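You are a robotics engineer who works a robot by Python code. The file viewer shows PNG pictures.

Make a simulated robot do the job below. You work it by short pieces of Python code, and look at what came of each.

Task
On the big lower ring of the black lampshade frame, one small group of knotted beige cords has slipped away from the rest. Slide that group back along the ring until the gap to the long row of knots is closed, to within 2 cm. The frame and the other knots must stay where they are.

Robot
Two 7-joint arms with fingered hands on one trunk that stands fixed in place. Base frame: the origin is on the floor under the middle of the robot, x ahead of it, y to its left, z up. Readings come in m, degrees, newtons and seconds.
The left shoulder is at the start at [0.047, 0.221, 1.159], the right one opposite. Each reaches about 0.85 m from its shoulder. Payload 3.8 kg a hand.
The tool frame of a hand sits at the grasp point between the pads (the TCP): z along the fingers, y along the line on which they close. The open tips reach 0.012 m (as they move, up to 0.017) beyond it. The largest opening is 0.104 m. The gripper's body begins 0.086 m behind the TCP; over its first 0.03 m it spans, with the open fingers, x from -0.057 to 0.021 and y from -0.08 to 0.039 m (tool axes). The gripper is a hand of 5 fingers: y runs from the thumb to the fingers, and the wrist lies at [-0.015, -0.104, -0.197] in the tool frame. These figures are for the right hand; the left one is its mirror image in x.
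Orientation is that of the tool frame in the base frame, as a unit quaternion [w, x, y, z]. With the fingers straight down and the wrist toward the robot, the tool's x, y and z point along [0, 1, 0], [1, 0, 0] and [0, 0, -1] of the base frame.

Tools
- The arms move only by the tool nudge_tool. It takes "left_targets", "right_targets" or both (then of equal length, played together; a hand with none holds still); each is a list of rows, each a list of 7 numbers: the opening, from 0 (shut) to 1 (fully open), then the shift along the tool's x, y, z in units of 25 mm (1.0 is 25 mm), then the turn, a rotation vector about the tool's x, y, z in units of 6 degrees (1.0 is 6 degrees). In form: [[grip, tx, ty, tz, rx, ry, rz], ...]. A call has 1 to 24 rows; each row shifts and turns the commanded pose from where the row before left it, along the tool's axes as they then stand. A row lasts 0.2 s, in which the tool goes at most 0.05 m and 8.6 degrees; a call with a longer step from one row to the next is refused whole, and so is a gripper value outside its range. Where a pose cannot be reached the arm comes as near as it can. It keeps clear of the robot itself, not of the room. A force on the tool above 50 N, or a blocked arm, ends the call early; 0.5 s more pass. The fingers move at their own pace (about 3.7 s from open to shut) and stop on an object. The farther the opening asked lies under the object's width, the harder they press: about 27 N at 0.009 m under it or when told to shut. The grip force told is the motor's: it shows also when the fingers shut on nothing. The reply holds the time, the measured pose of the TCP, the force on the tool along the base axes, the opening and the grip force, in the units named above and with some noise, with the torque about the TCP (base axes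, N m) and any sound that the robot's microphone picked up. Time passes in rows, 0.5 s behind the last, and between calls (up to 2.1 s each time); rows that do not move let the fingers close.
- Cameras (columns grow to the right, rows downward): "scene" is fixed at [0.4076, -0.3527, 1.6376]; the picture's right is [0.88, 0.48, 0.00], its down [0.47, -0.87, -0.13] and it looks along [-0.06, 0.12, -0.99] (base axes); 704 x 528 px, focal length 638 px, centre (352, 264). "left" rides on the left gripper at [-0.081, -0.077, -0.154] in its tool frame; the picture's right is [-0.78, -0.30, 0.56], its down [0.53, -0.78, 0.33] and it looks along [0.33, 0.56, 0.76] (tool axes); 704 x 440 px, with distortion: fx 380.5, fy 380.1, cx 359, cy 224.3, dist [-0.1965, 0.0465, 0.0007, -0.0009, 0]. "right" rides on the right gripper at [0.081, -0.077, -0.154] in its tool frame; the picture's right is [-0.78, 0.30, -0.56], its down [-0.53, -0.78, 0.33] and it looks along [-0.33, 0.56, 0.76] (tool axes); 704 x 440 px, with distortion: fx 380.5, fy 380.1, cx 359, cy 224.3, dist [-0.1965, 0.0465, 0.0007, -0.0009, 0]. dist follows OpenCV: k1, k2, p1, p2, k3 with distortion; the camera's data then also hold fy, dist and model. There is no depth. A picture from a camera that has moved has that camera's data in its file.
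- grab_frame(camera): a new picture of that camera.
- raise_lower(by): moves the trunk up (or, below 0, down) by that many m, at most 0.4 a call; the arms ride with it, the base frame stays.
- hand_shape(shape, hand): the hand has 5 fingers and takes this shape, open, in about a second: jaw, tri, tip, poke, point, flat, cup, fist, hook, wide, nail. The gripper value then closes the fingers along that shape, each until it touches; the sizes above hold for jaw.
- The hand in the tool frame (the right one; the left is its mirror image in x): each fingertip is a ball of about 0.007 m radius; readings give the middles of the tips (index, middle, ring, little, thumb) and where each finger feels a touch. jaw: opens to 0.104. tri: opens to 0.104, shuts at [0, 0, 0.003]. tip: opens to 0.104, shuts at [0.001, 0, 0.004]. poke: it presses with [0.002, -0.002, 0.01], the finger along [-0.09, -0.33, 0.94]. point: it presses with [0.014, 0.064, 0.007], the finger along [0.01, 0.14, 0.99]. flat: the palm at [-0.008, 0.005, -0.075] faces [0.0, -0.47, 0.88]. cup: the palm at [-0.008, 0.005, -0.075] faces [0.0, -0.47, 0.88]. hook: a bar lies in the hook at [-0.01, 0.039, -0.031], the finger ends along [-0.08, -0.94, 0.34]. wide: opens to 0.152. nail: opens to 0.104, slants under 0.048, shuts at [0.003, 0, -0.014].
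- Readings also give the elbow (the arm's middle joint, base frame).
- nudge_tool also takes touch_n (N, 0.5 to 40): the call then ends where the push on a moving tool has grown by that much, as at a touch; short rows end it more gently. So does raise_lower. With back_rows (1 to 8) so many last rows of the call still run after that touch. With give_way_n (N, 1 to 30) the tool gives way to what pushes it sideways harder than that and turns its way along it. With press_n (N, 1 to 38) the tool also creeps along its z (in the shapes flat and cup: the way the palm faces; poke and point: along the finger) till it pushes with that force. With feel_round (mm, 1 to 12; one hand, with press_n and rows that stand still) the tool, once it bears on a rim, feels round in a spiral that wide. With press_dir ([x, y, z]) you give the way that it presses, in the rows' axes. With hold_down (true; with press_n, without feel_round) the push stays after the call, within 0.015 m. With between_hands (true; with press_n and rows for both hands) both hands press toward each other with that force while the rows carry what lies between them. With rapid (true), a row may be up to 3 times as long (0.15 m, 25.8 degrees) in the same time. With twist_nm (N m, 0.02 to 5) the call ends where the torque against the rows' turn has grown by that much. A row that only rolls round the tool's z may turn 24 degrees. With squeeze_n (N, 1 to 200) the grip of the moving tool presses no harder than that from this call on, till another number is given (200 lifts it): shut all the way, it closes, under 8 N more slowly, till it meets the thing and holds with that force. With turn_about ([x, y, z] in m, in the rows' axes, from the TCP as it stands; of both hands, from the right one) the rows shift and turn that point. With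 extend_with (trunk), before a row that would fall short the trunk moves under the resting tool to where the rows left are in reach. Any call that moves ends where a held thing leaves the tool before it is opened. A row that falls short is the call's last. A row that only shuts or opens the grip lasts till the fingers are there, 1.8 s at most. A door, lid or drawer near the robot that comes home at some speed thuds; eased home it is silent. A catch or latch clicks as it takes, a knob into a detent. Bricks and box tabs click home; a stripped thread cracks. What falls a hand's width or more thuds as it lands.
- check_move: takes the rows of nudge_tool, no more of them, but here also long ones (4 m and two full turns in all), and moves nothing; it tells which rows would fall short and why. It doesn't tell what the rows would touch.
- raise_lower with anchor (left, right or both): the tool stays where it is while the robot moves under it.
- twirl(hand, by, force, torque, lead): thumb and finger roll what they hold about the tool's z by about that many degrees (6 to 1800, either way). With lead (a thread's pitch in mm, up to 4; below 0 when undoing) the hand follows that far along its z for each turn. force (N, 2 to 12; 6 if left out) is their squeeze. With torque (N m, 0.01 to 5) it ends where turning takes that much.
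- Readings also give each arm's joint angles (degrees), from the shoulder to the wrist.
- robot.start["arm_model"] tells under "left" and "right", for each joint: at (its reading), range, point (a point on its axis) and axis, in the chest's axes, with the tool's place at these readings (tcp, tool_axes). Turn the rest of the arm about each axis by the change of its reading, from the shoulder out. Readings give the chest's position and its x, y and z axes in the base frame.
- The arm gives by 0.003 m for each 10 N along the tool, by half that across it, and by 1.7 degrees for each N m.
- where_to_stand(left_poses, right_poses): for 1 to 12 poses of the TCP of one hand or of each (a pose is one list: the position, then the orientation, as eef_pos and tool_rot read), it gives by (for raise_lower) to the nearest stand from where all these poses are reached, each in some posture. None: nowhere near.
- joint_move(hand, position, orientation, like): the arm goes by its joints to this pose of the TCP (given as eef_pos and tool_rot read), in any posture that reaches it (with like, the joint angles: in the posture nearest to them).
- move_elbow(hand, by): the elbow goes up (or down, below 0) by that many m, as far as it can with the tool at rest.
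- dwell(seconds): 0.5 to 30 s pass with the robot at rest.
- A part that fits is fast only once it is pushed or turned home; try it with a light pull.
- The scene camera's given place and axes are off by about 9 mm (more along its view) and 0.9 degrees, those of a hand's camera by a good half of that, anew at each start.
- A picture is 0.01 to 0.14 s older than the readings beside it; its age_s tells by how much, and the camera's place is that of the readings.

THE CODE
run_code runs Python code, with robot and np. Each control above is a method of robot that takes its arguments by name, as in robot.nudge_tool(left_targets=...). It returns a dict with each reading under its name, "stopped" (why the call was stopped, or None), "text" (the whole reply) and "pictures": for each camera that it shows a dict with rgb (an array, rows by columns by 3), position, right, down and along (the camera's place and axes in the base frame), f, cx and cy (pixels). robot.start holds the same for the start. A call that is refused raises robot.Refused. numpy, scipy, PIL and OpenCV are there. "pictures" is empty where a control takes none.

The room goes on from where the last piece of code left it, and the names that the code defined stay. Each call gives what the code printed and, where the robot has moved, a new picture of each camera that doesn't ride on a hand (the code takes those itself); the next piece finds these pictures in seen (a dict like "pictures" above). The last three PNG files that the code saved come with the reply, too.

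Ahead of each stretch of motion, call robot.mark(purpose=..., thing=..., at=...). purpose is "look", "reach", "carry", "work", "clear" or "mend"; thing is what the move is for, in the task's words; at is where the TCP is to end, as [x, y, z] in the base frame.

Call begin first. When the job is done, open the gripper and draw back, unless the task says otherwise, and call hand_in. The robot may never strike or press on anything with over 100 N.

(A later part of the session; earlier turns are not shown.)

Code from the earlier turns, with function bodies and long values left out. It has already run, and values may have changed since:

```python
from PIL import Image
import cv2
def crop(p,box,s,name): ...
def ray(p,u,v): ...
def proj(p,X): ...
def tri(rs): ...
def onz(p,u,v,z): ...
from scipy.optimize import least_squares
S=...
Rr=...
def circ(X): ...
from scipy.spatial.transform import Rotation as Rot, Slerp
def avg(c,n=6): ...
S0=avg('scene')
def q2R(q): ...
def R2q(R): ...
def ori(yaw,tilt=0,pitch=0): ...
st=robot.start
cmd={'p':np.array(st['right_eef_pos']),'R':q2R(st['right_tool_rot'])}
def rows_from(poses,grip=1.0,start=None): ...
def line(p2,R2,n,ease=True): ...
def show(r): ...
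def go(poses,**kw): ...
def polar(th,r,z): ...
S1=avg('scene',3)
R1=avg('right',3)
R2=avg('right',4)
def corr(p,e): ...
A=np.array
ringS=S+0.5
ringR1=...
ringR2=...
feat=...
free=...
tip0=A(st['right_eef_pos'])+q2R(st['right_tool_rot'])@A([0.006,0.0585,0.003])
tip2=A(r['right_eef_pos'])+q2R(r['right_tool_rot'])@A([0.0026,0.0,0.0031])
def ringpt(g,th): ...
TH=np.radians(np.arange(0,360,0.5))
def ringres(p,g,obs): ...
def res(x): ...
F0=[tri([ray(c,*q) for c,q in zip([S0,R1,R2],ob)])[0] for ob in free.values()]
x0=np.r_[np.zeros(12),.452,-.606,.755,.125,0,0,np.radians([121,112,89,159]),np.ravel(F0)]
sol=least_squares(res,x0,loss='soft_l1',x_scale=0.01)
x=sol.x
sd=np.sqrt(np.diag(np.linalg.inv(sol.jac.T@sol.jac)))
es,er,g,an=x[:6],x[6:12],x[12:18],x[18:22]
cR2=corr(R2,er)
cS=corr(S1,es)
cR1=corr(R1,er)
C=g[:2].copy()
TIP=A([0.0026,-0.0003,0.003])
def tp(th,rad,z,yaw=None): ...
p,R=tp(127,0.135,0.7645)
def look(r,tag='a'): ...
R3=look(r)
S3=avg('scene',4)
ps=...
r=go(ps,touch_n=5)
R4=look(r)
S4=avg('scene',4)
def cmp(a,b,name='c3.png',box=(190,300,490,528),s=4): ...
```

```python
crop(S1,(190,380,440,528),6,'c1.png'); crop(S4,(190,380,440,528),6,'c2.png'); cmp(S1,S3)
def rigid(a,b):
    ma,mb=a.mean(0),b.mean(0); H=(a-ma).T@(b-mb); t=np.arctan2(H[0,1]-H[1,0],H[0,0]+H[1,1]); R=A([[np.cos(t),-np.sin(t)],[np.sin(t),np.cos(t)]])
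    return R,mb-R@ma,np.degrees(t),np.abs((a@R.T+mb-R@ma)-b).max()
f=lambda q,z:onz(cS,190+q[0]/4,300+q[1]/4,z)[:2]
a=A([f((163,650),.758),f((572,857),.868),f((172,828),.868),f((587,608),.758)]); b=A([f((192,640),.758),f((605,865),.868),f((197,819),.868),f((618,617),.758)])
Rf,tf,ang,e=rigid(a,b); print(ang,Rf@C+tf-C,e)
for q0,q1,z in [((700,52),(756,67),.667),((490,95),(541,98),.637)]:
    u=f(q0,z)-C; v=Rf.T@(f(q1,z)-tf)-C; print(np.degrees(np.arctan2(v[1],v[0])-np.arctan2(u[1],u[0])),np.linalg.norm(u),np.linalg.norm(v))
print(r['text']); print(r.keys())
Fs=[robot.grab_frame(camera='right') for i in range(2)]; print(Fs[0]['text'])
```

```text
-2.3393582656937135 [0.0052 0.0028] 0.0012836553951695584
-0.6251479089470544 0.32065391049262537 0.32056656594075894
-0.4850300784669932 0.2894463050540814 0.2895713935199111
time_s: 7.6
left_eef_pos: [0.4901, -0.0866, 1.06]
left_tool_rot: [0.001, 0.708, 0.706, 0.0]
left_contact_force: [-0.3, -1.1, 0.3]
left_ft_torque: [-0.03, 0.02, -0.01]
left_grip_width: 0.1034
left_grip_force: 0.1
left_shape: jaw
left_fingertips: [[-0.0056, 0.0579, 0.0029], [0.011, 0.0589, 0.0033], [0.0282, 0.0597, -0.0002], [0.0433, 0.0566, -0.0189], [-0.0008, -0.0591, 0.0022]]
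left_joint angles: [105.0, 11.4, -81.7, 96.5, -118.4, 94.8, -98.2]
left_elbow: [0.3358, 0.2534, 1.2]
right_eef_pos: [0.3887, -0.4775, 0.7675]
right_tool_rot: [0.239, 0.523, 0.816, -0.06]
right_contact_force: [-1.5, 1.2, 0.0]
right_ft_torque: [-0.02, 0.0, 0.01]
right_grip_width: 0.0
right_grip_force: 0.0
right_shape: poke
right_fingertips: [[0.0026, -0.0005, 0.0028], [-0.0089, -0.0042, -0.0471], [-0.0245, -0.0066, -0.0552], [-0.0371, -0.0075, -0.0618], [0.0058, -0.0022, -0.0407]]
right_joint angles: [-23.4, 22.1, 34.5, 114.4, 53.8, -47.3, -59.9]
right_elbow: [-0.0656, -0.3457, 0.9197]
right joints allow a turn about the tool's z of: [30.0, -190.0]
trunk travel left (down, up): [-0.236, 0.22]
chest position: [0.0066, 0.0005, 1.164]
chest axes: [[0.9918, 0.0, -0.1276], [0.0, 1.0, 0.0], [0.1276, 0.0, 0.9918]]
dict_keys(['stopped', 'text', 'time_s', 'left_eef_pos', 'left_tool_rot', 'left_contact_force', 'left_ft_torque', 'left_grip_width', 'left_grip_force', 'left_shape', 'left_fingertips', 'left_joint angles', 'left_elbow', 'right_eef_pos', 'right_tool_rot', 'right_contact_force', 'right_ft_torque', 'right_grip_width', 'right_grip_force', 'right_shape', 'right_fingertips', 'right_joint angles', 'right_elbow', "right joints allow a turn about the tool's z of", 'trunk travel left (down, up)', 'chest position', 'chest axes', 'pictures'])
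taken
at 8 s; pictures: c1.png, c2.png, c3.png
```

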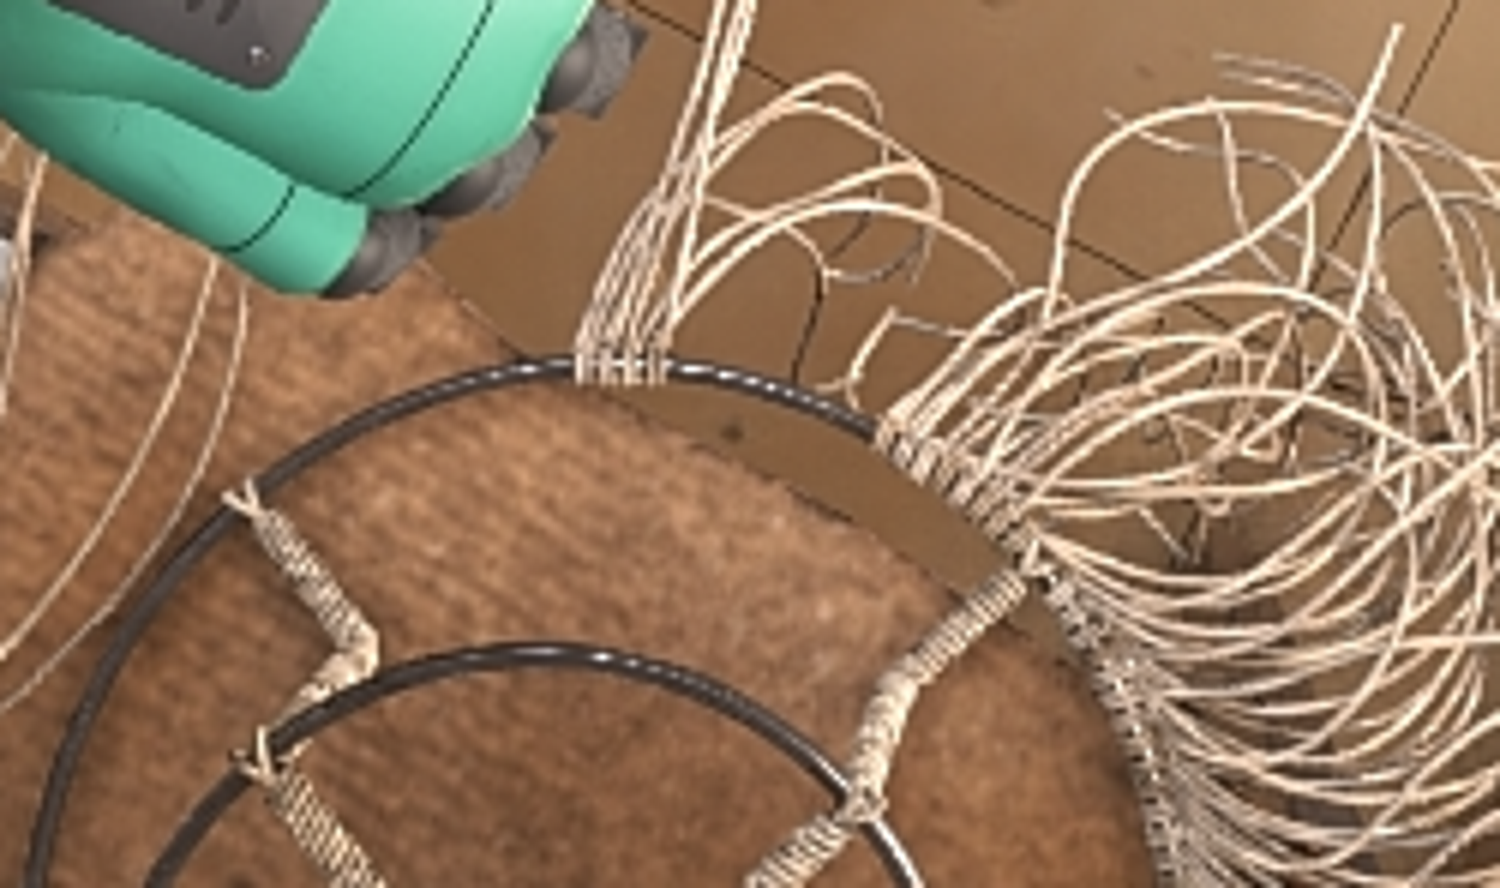

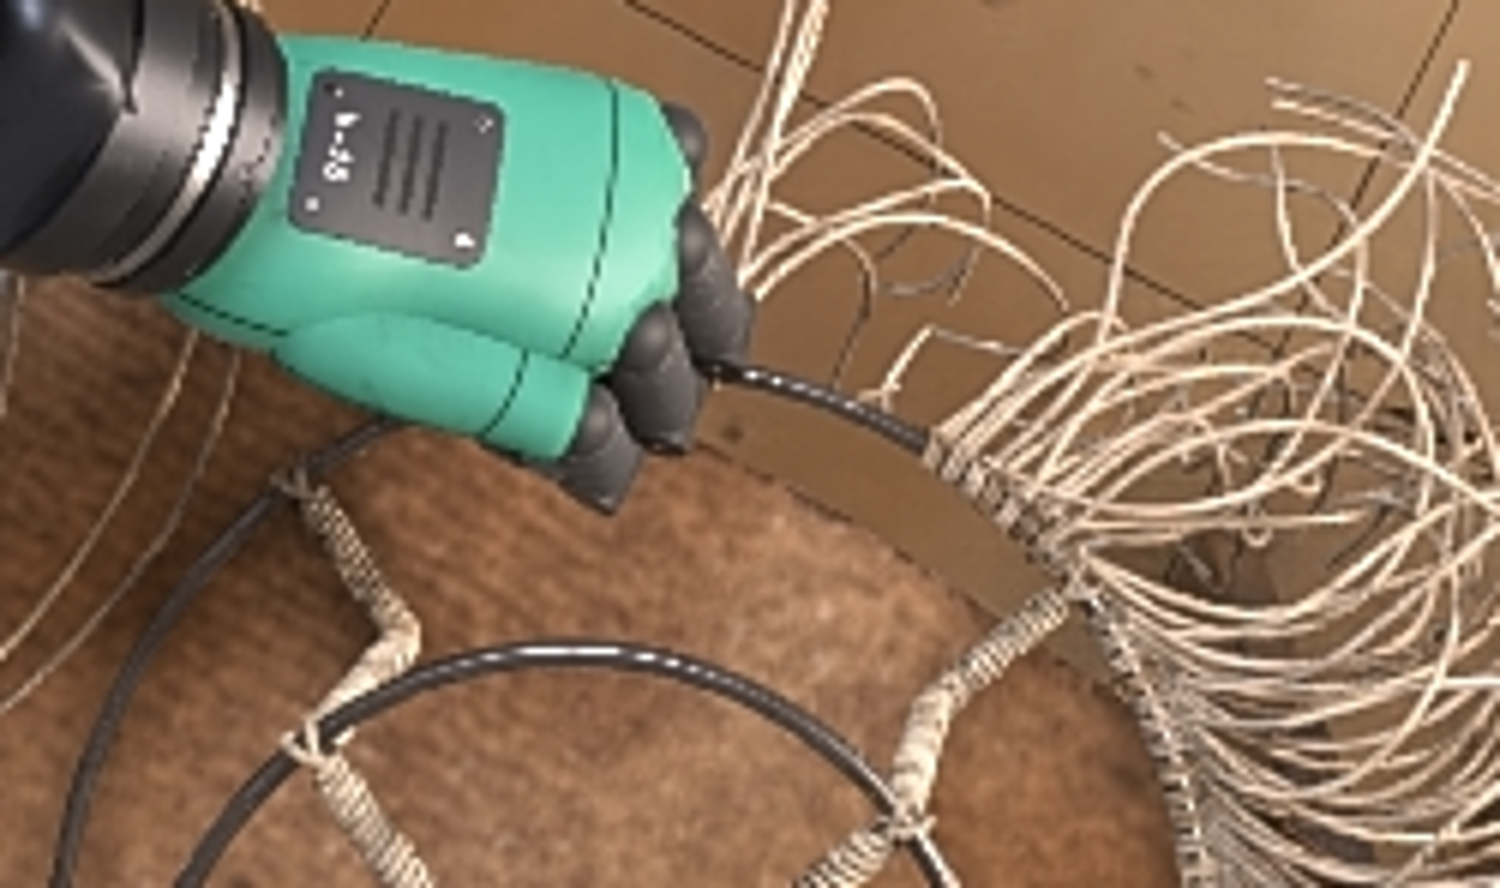

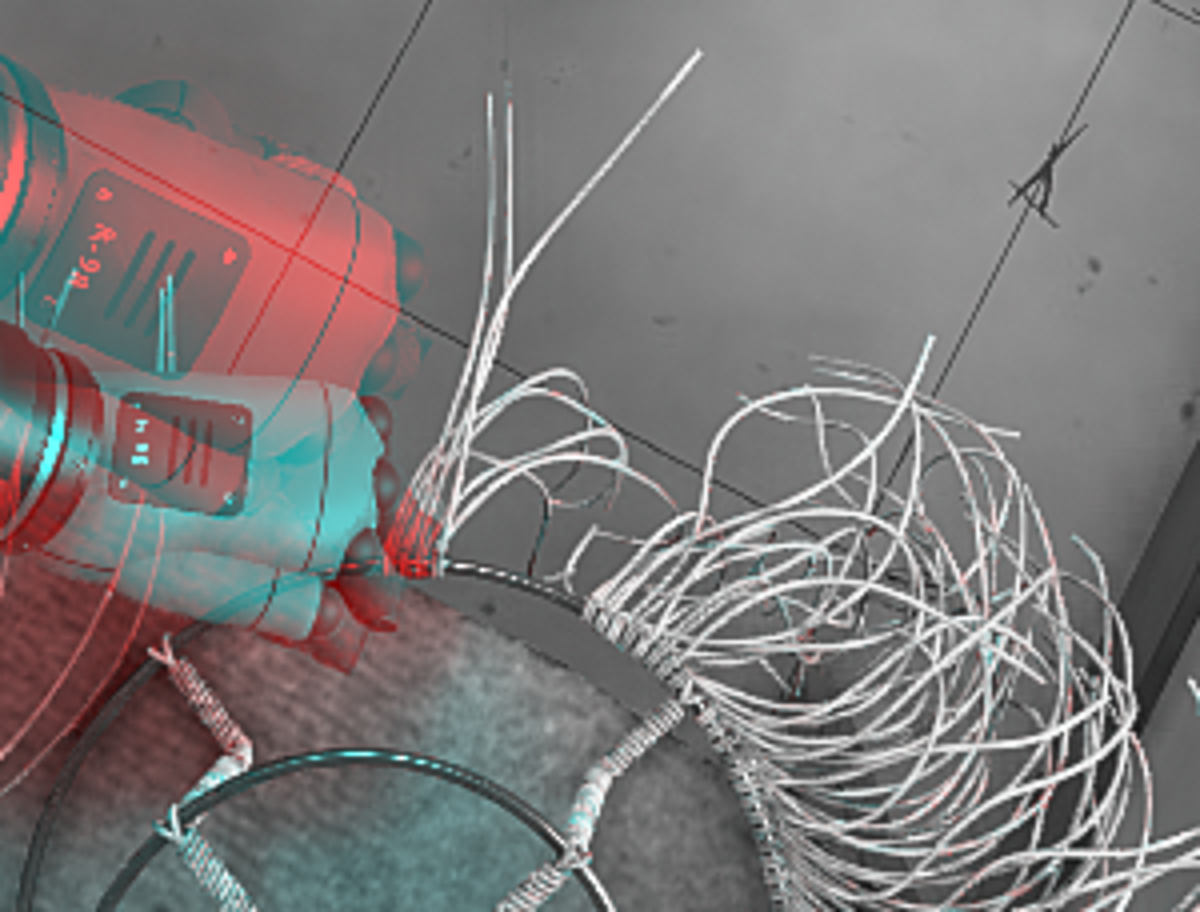

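```python
import time
t0=time.time()
PT=A([-0.014,0.064,0.0]) # left index ball in shape point
for yaw in [-75,-60,-45]:
    for pitch in [0,15,30,45,60]:
        R=ori(yaw,0,pitch); out=[]
        for T in [PT,A([-0.0026,0,0.003])]:
            poses=[[float(v) for v in list(polar(th,0.138,0.762)-R@T)+R2q(R)] for th in (120,100)]
            out.append(robot.where_to_stand(left_poses=poses)['text'])
        print(yaw,pitch,out)
print(time.time()-t0)
```

```text
-75 0 ['by: None', 'by: None']
-75 15 ['by: None', 'by: None']
-75 30 ['by: -0.2', 'by: None']
-75 45 ['by: -0.2', 'by: None']
-75 60 ['by: -0.2', 'by: None']
-60 0 ['by: None', 'by: None']
-60 15 ['by: None', 'by: None']
-60 30 ['by: None', 'by: None']
-60 45 ['by: None', 'by: None']
-60 60 ['by: None', 'by: None']
-45 0 ['by: None', 'by: None']
-45 15 ['by: None', 'by: None']
-45 30 ['by: None', 'by: None']
-45 45 ['by: None', 'by: None']
-45 60 ['by: None', 'by: None']
2.2627007961273193
at 8 s; pictures: scene
```

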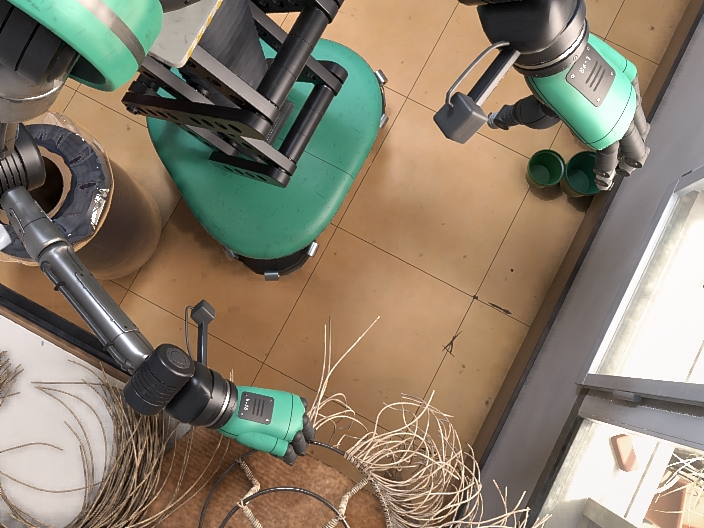

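```python
from scipy.ndimage import map_coordinates, gaussian_filter
from scipy.optimize import minimize
g0=g.copy(); an0=an.copy(); C0=g0[:2].copy()
def hp(p):
    x=p['rgb'].astype(float).mean(2); return gaussian_filter(x,0.9)-gaussian_filter(x,4)
H1=hp(S1)
ztip=tri([ray(cS,423,384.5),ray(cR2,293,57.5),ray(cR1,252.5,185.7)]); print(ztip)
FR=[((333.7,514.7),.868,9),((233,507),.868,9),((230.5,463),.758,8),((246,483),.758,7),((352,481),.758,7),((423,386),ztip[0][2],6),((282,489),.868,7),((201,510),.758,7)]
GR=[((364,314),.667,7),((315,327),.643,7)]
def patch(q,z,h):
    uv=A([(q[0]+i,q[1]+j) for i in range(-h,h+1) for j in range(-h,h+1)]); X=A([onz(cS,*u,z) for u in uv]); v=map_coordinates(H1,(uv-0.5).T[::-1],order=1); v-=v.mean(); return X,v/np.linalg.norm(v)
FRp=[patch(*q) for q in FR]; GRp=[patch(*q) for q in GR]
def ncc(H,pp,m):
    R=Rot.from_euler('z',m[2],degrees=True).as_matrix(); c=np.r_[C0,0]; out=[]
    for X,v in pp:
        w=map_coordinates(H,(proj(cS,(X-c)@R.T+c+[m[0]/1e3,m[1]/1e3,0])-0.5).T[::-1],order=1); w-=w.mean(); out.append(w@v/(np.linalg.norm(w)+1e-9))
    return A(out)
def track(Sn,m0):
    global g,an,C
    H=hp(Sn); best=None
    for d in [(0,0,0),(3,1,-1.2),(-3,-1,1.2),(6,2,-2.4),(-6,-2,2.4)]:
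        s=minimize(lambda m:-(np.clip(ncc(H,FRp,m),0,1)**2).sum(),A(m0)+d,method='Nelder-Mead',options=dict(initial_simplex=A(m0)+d+np.r_[np.zeros((1,3)),np.eye(3)]))
        if best is None or s.fun<best.fun: best=s
    m=best.x; sl=np.arange(-2,26,0.05); sc=[ncc(H,GRp,m-[0,0,a]).sum() for a in sl]; s=sl[np.argmax(sc)]
    g=g0.copy(); g[:2]+=m[:2]/1e3; C=g[:2].copy(); an=an0+np.radians(m[2]); an[:2]-=np.radians(s)
    print('frame dx,dy mm, deg',m,np.round(ncc(H,FRp,m),2),'slid deg',round(s,2),round(max(sc),2),'gap mm',(an[1]-an[2])*126.1,'angles',np.degrees(an))
    return m,s
m,s=track(S4,[5.2,2.8,-2.3])
thg=np.degrees(an[:2].mean())+1.0
yw=22.3
ps=[tp(121.7,0.1363,0.765,yw),tp(121.3,0.134,0.774,yw),tp(118,0.131,0.779,yw),tp(thg,0.1285,0.778,yw),tp(thg,0.1285,0.776,yw)]+[tp(thg,0.1285,z,yw) for z in np.arange(0.775,0.7679,-0.0007)]
robot.mark(purpose='mend',thing='small group of knotted beige cords',at=[float(v) for v in ps[-1][0]])
r=go(ps,touch_n=2)
r=robot.dwell(seconds=0.5); show(r)
R5=look(r); S5=avg('scene',4); m,s=track(S5,m); cmp(S4,S5)
```

```text
(array([ 0.5225, -0.3353,  0.7162]), [np.float64(0.0007560378927674383), np.float64(0.0006072644625834885), np.float64(0.0004862911716362858)])
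frame dx,dy mm, deg [ 5.0003  3.0272 -2.9069] [0.92 0.79 0.79 0.9  0.94 0.91 0.05 0.73] slid deg 0.15 1.62 gap mm 49.946303056759724 angles [117.5837 108.8247  86.1307 154.8179]
time_s: 11.9
right_eef_pos: [0.4063, -0.478, 0.7746]
right_tool_rot: [0.239, 0.523, 0.816, -0.06]
right_contact_force: [0.4, 0.6, 0.1]
right_ft_torque: [0.01, -0.02, -0.01]
right_grip_width: 0.0
right_grip_force: 0.1
right_shape: poke
right_fingertips: [[0.0014, 0.0008, 0.0036], [-0.0089, -0.0042, -0.0471], [-0.0245, -0.0066, -0.0552], [-0.0371, -0.0075, -0.0618], [0.0058, -0.0022, -0.0407]]
right_touch: [[0.0049, 0.0045, 0.0109], -, -, -, -]
right_joint angles: [-20.5, 23.9, 33.0, 113.2, 52.1, -48.2, -57.4]
right_elbow: [-0.0533, -0.3524, 0.9174]
right joints allow a turn about the tool's z of: [40.0, -190.0]
trunk travel left (down, up): [-0.236, 0.22]
stopped None cmd [ 0.4056 -0.4771  0.7719]
time_s: 12.5
right_eef_pos: [0.4061, -0.478, 0.7744]
right_tool_rot: [0.238, 0.523, 0.816, -0.06]
right_contact_force: [0.7, -0.1, 0.4]
right_mean force: [0.0, 0.08, 0.73]
right_ft_torque: [0.0, -0.01, -0.01]
right_grip_width: 0.0
right_grip_force: 0.1
right_shape: poke
right_fingertips: [[0.0018, -0.0005, 0.003], [-0.0089, -0.0042, -0.0471], [-0.0245, -0.0066, -0.0552], [-0.0371, -0.0075, -0.0618], [0.0058, -0.0022, -0.0407]]
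right_joint angles: [-20.6, 23.9, 33.0, 113.2, 52.1, -48.3, -57.4]
right_elbow: [-0.0533, -0.3524, 0.9174]
trunk travel left (down, up): [-0.236, 0.22]
tip [ 0.406  -0.4778  0.7709] th 114.27726253641829 rad 0.12676470267595522
frame dx,dy mm, deg [ 6.2821  3.554  -3.4198] [ 0.9   0.67  0.81  0.83  0.93  0.94 -0.2   0.72] slid deg 0.1 1.71 gap mm 50.05634606609796 angles [117.1208 108.3618  85.6178 154.305 ]
at 12 s; pictures: scene, c1.png, c2.png, c3.png
```

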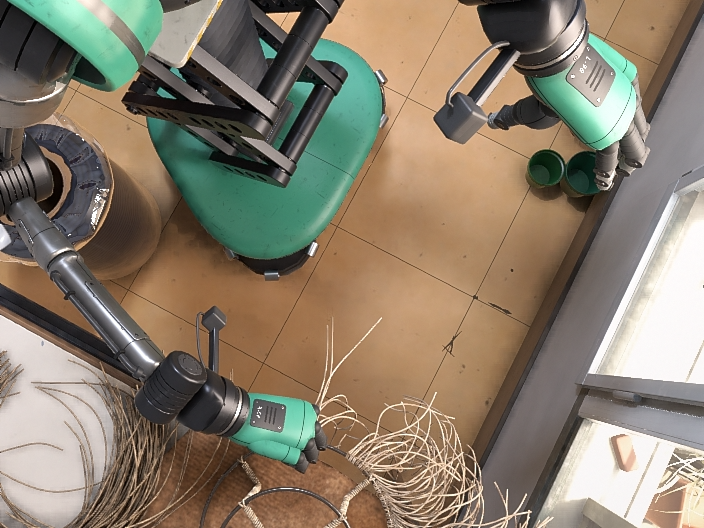

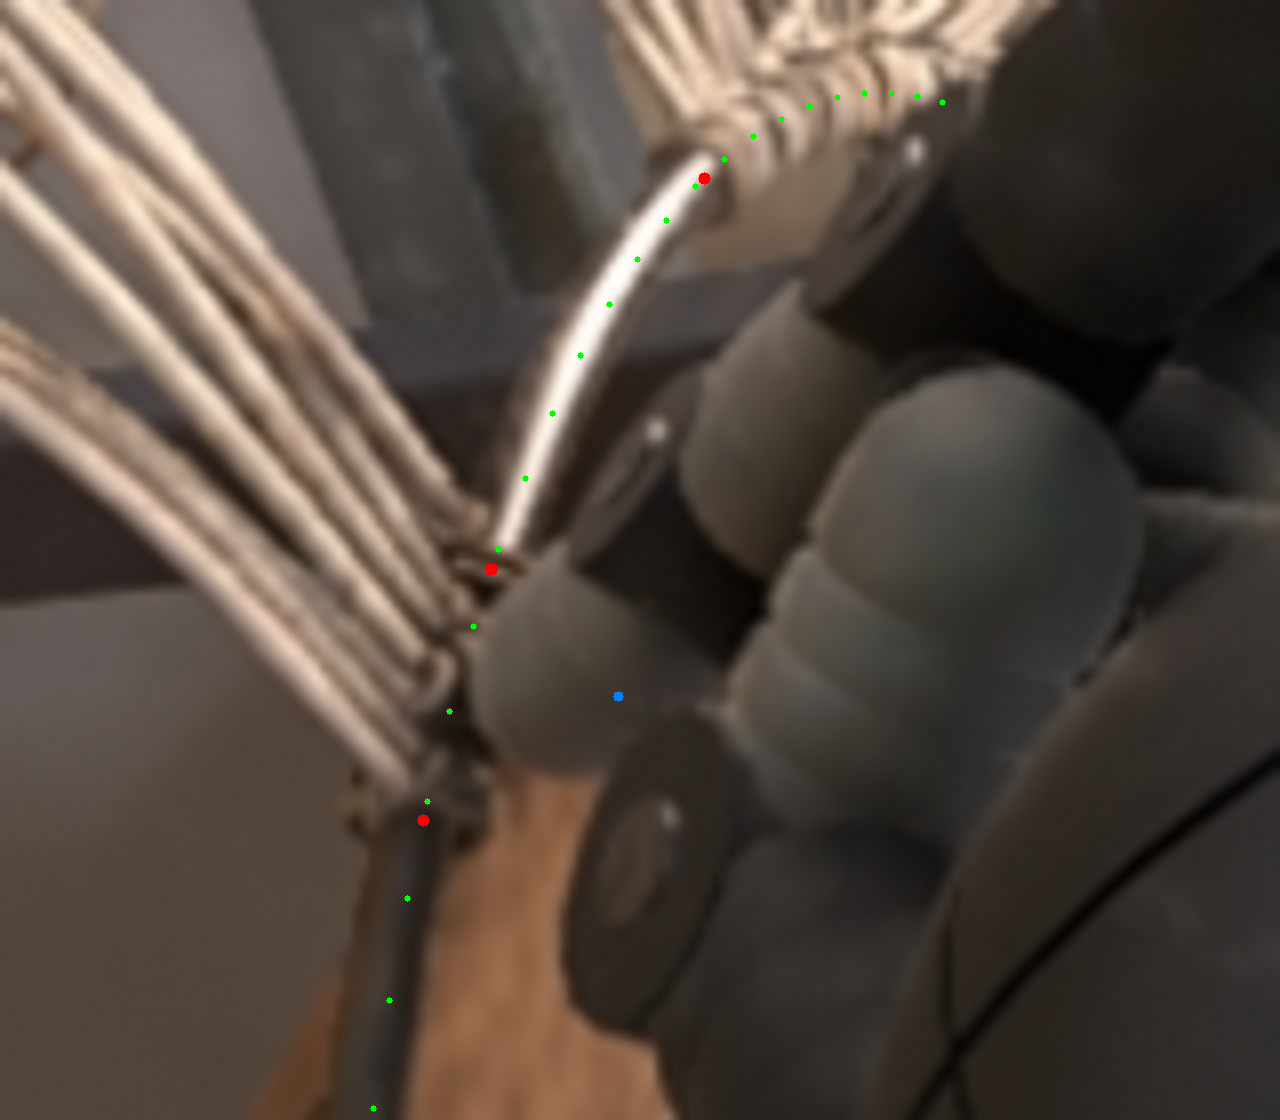

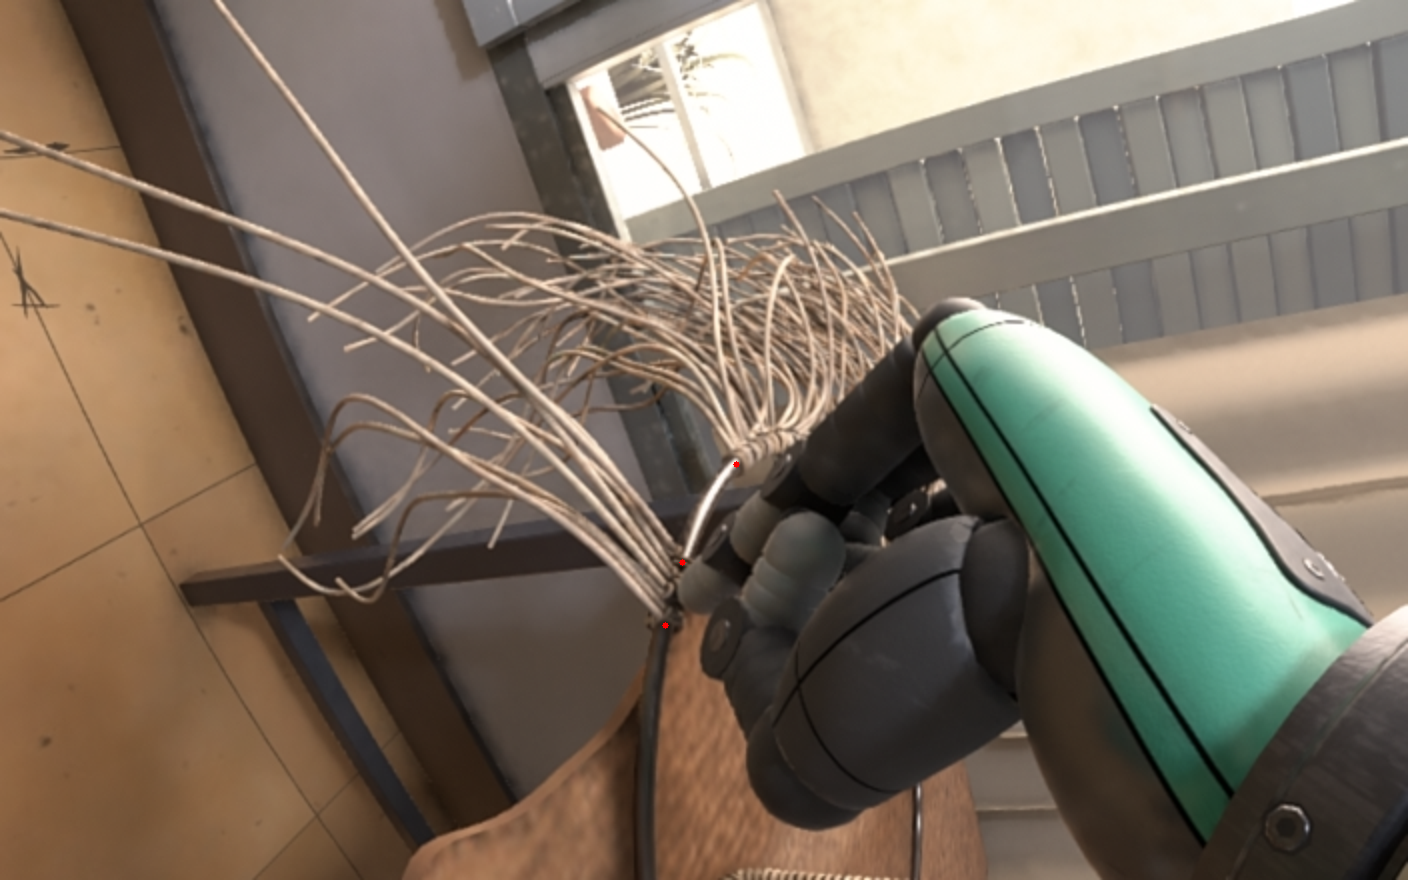

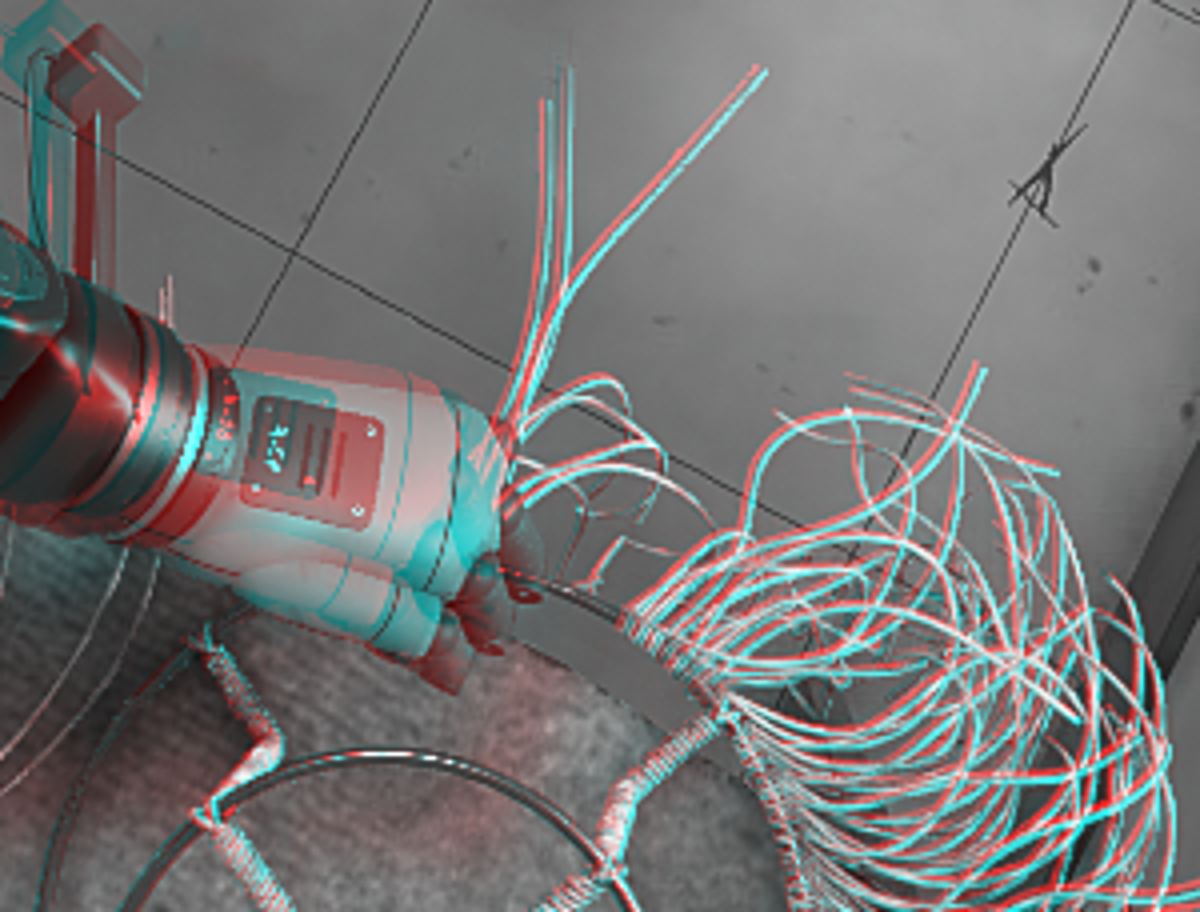

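```python
def rel(ds,still=0):
    out=[(cmd['p']+A(d),cmd['R']) for d in ds]; return out+[out[-1]]*still
back=A([-0.0131,-0.0068,0])
robot.mark(purpose='mend',thing='black lampshade frame',at=[float(v) for v in cmd['p']+back])
dz=A([-0.0003,0.0007,-0.0014])
r=go(rel([dz*0.6,dz,dz+back*0.15,dz+back*0.3,dz+back*0.45],3))
R6=look(r); S6=avg('scene',4); m,s=track(S6,m); cmp(S1,S6)
```

```text
time_s: 14.3
right_eef_pos: [0.3989, -0.4808, 0.773]
right_tool_rot: [0.239, 0.523, 0.816, -0.06]
right_contact_force: [-0.9, 0.8, 1.1]
right_mean force: [-0.48, 0.7, 1.37]
right_ft_torque: [0.0, 0.0, 0.01]
right_grip_width: 0.0
right_grip_force: 0.1
right_shape: poke
right_fingertips: [[0.0024, 0.0028, 0.0042], [-0.0089, -0.0042, -0.0471], [-0.0245, -0.0066, -0.0552], [-0.0371, -0.0075, -0.0618], [0.0058, -0.0022, -0.0407]]
right_touch: [[0.0032, 0.0055, 0.0115], -, -, -, -]
right_joint angles: [-21.9, 23.6, 33.8, 113.6, 53.2, -47.8, -58.4]
right_elbow: [-0.0609, -0.3511, 0.9197]
right joints allow a turn about the tool's z of: [40.0, -190.0]
trunk travel left (down, up): [-0.236, 0.22]
stopped None cmd [ 0.3994 -0.4795  0.7705]
tip [ 0.4019 -0.479   0.7686] th 116.80986439650421 rad 0.12747512116042162
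frame dx,dy mm, deg [ 7.1604  2.9476 -2.9848] [0.85 0.8  0.74 0.91 0.93 0.92 0.14 0.63] slid deg 0.2 1.53 gap mm 49.83626004742149 angles [117.4558 108.6968  86.0528 154.74  ]
at 14 s; pictures: scene, c1.png, c2.png, c3.png
```

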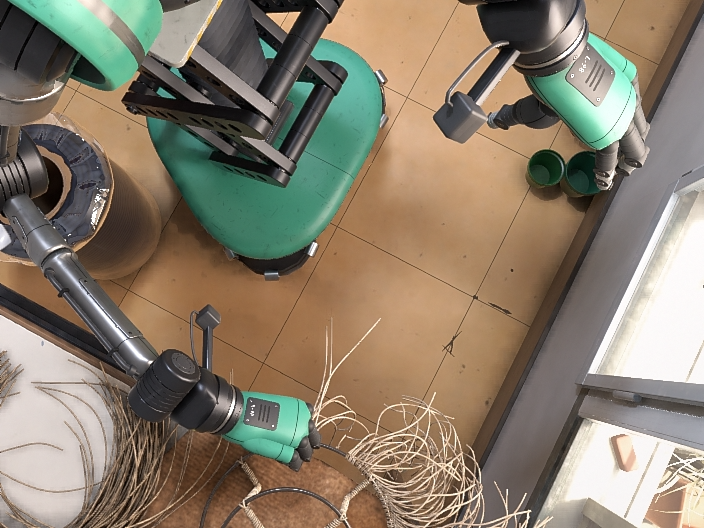

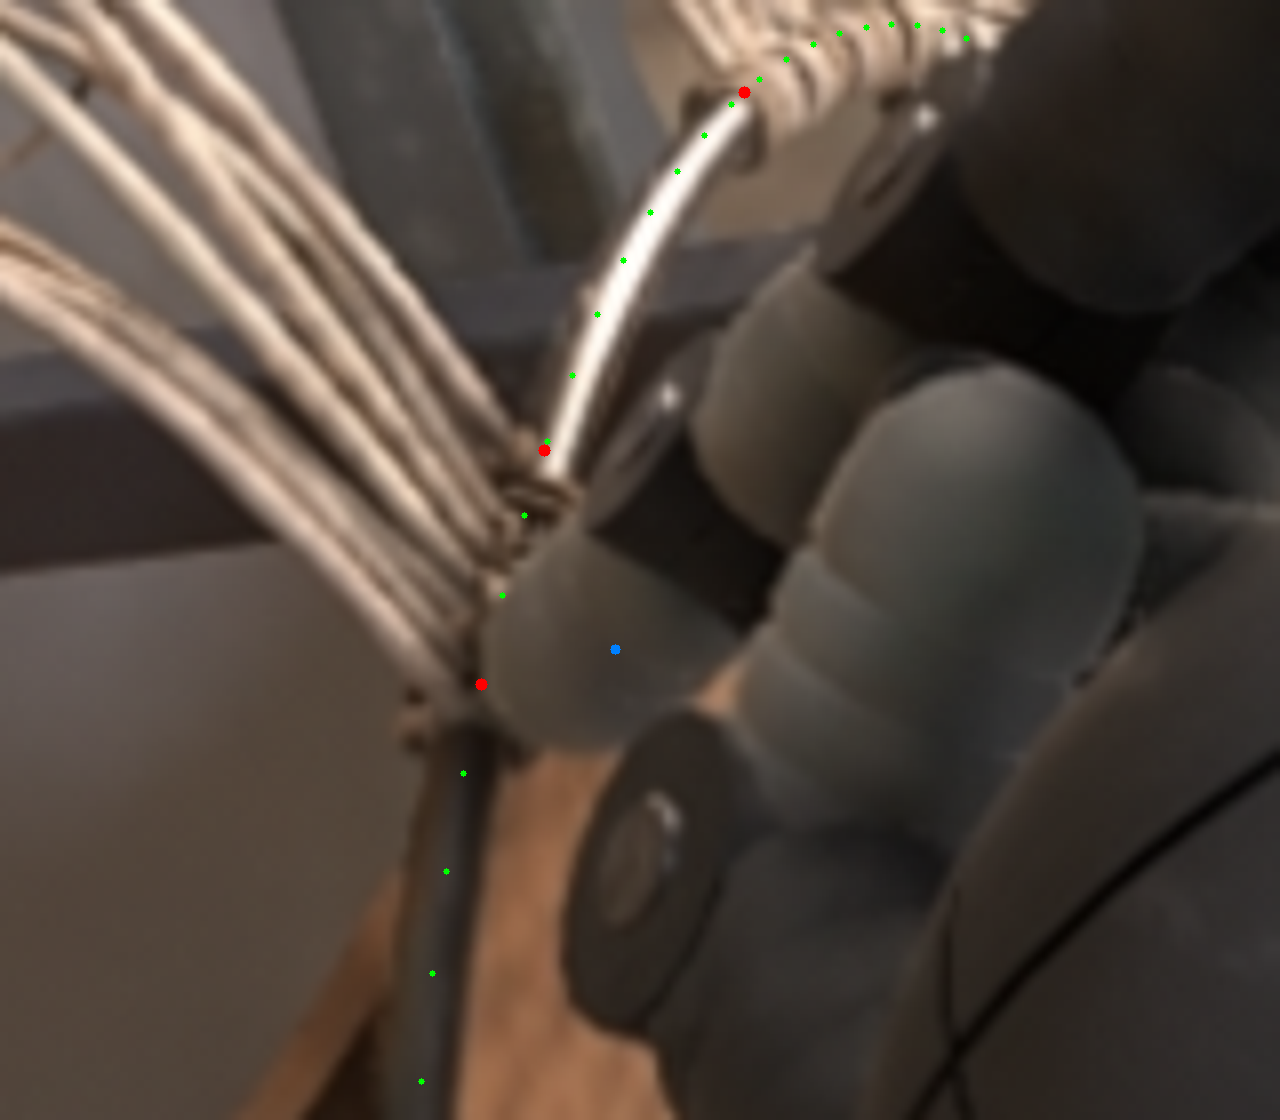

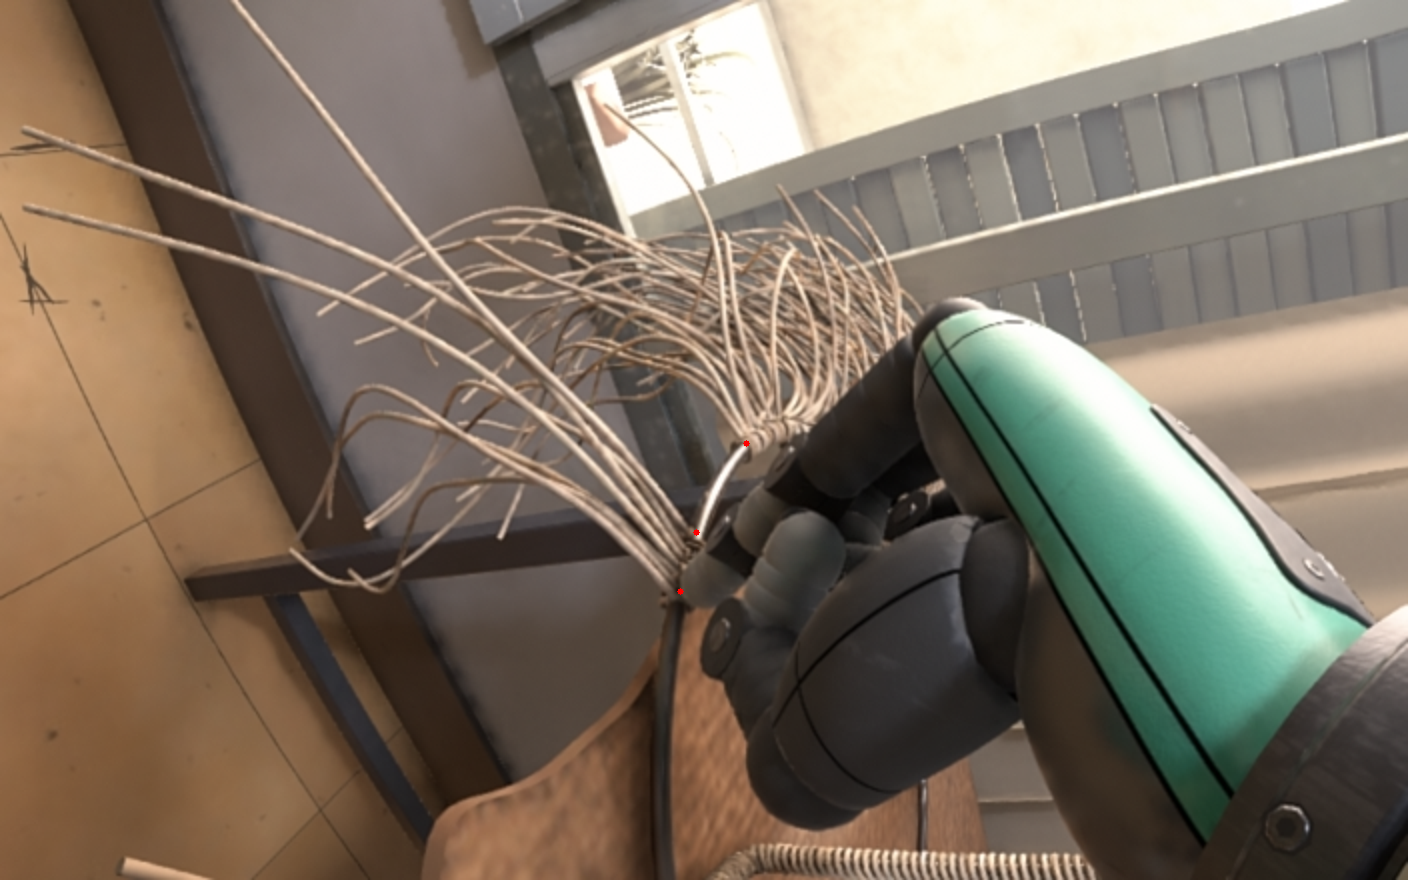

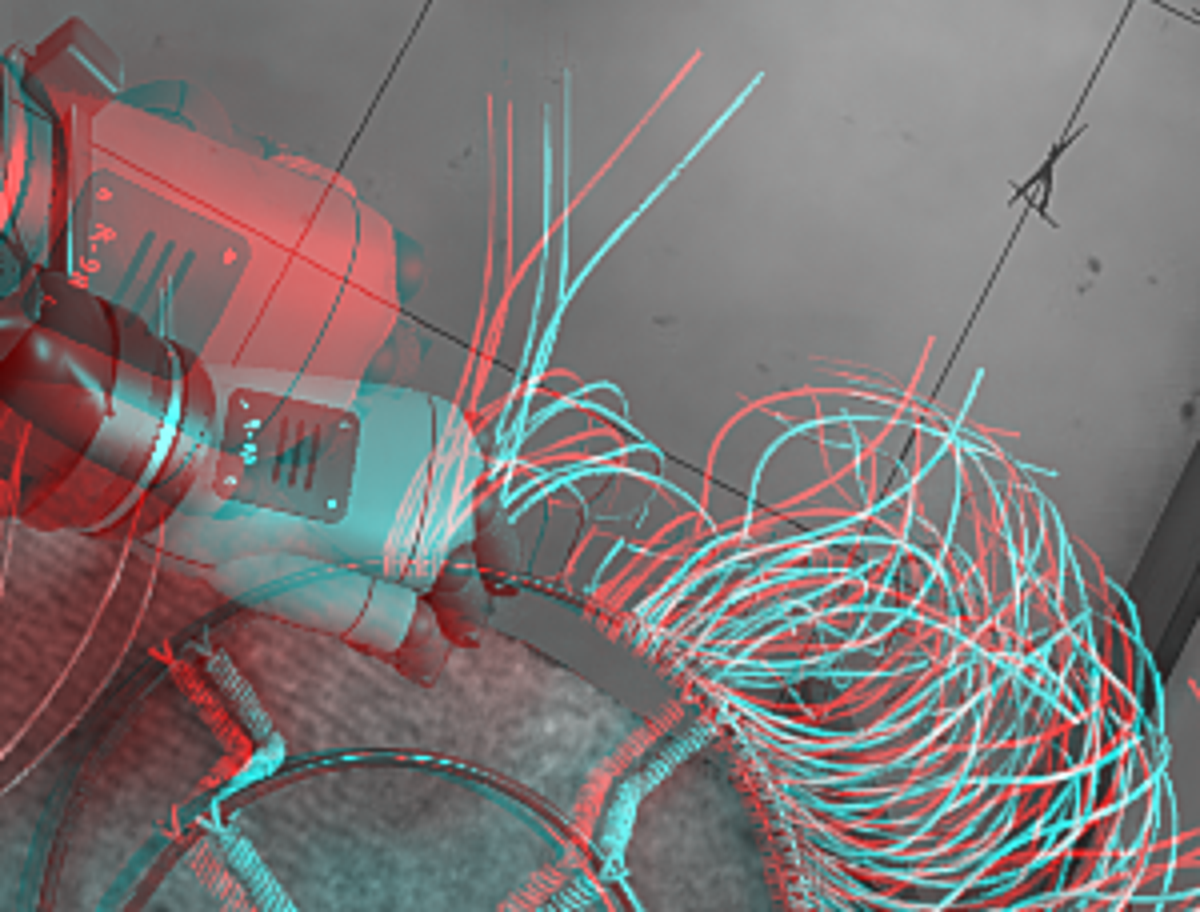

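```python
cmp(S5,S6,'c1.png',(190,300,570,528),4); cmp(S4,S6,'c2.png',(190,300,570,528),4)
ims=[np.array(Image.fromarray(p['rgb']).crop((320,220,410,320)).resize((360,400),Image.BICUBIC)) for p in [R2,R3,R4,R5,R6]]
Image.fromarray((255*(np.hstack(ims)/255.)**0.6).astype(np.uint8)).save('c3.png')
```

```text
at 14 s; pictures: c1.png, c2.png, c3.png
```

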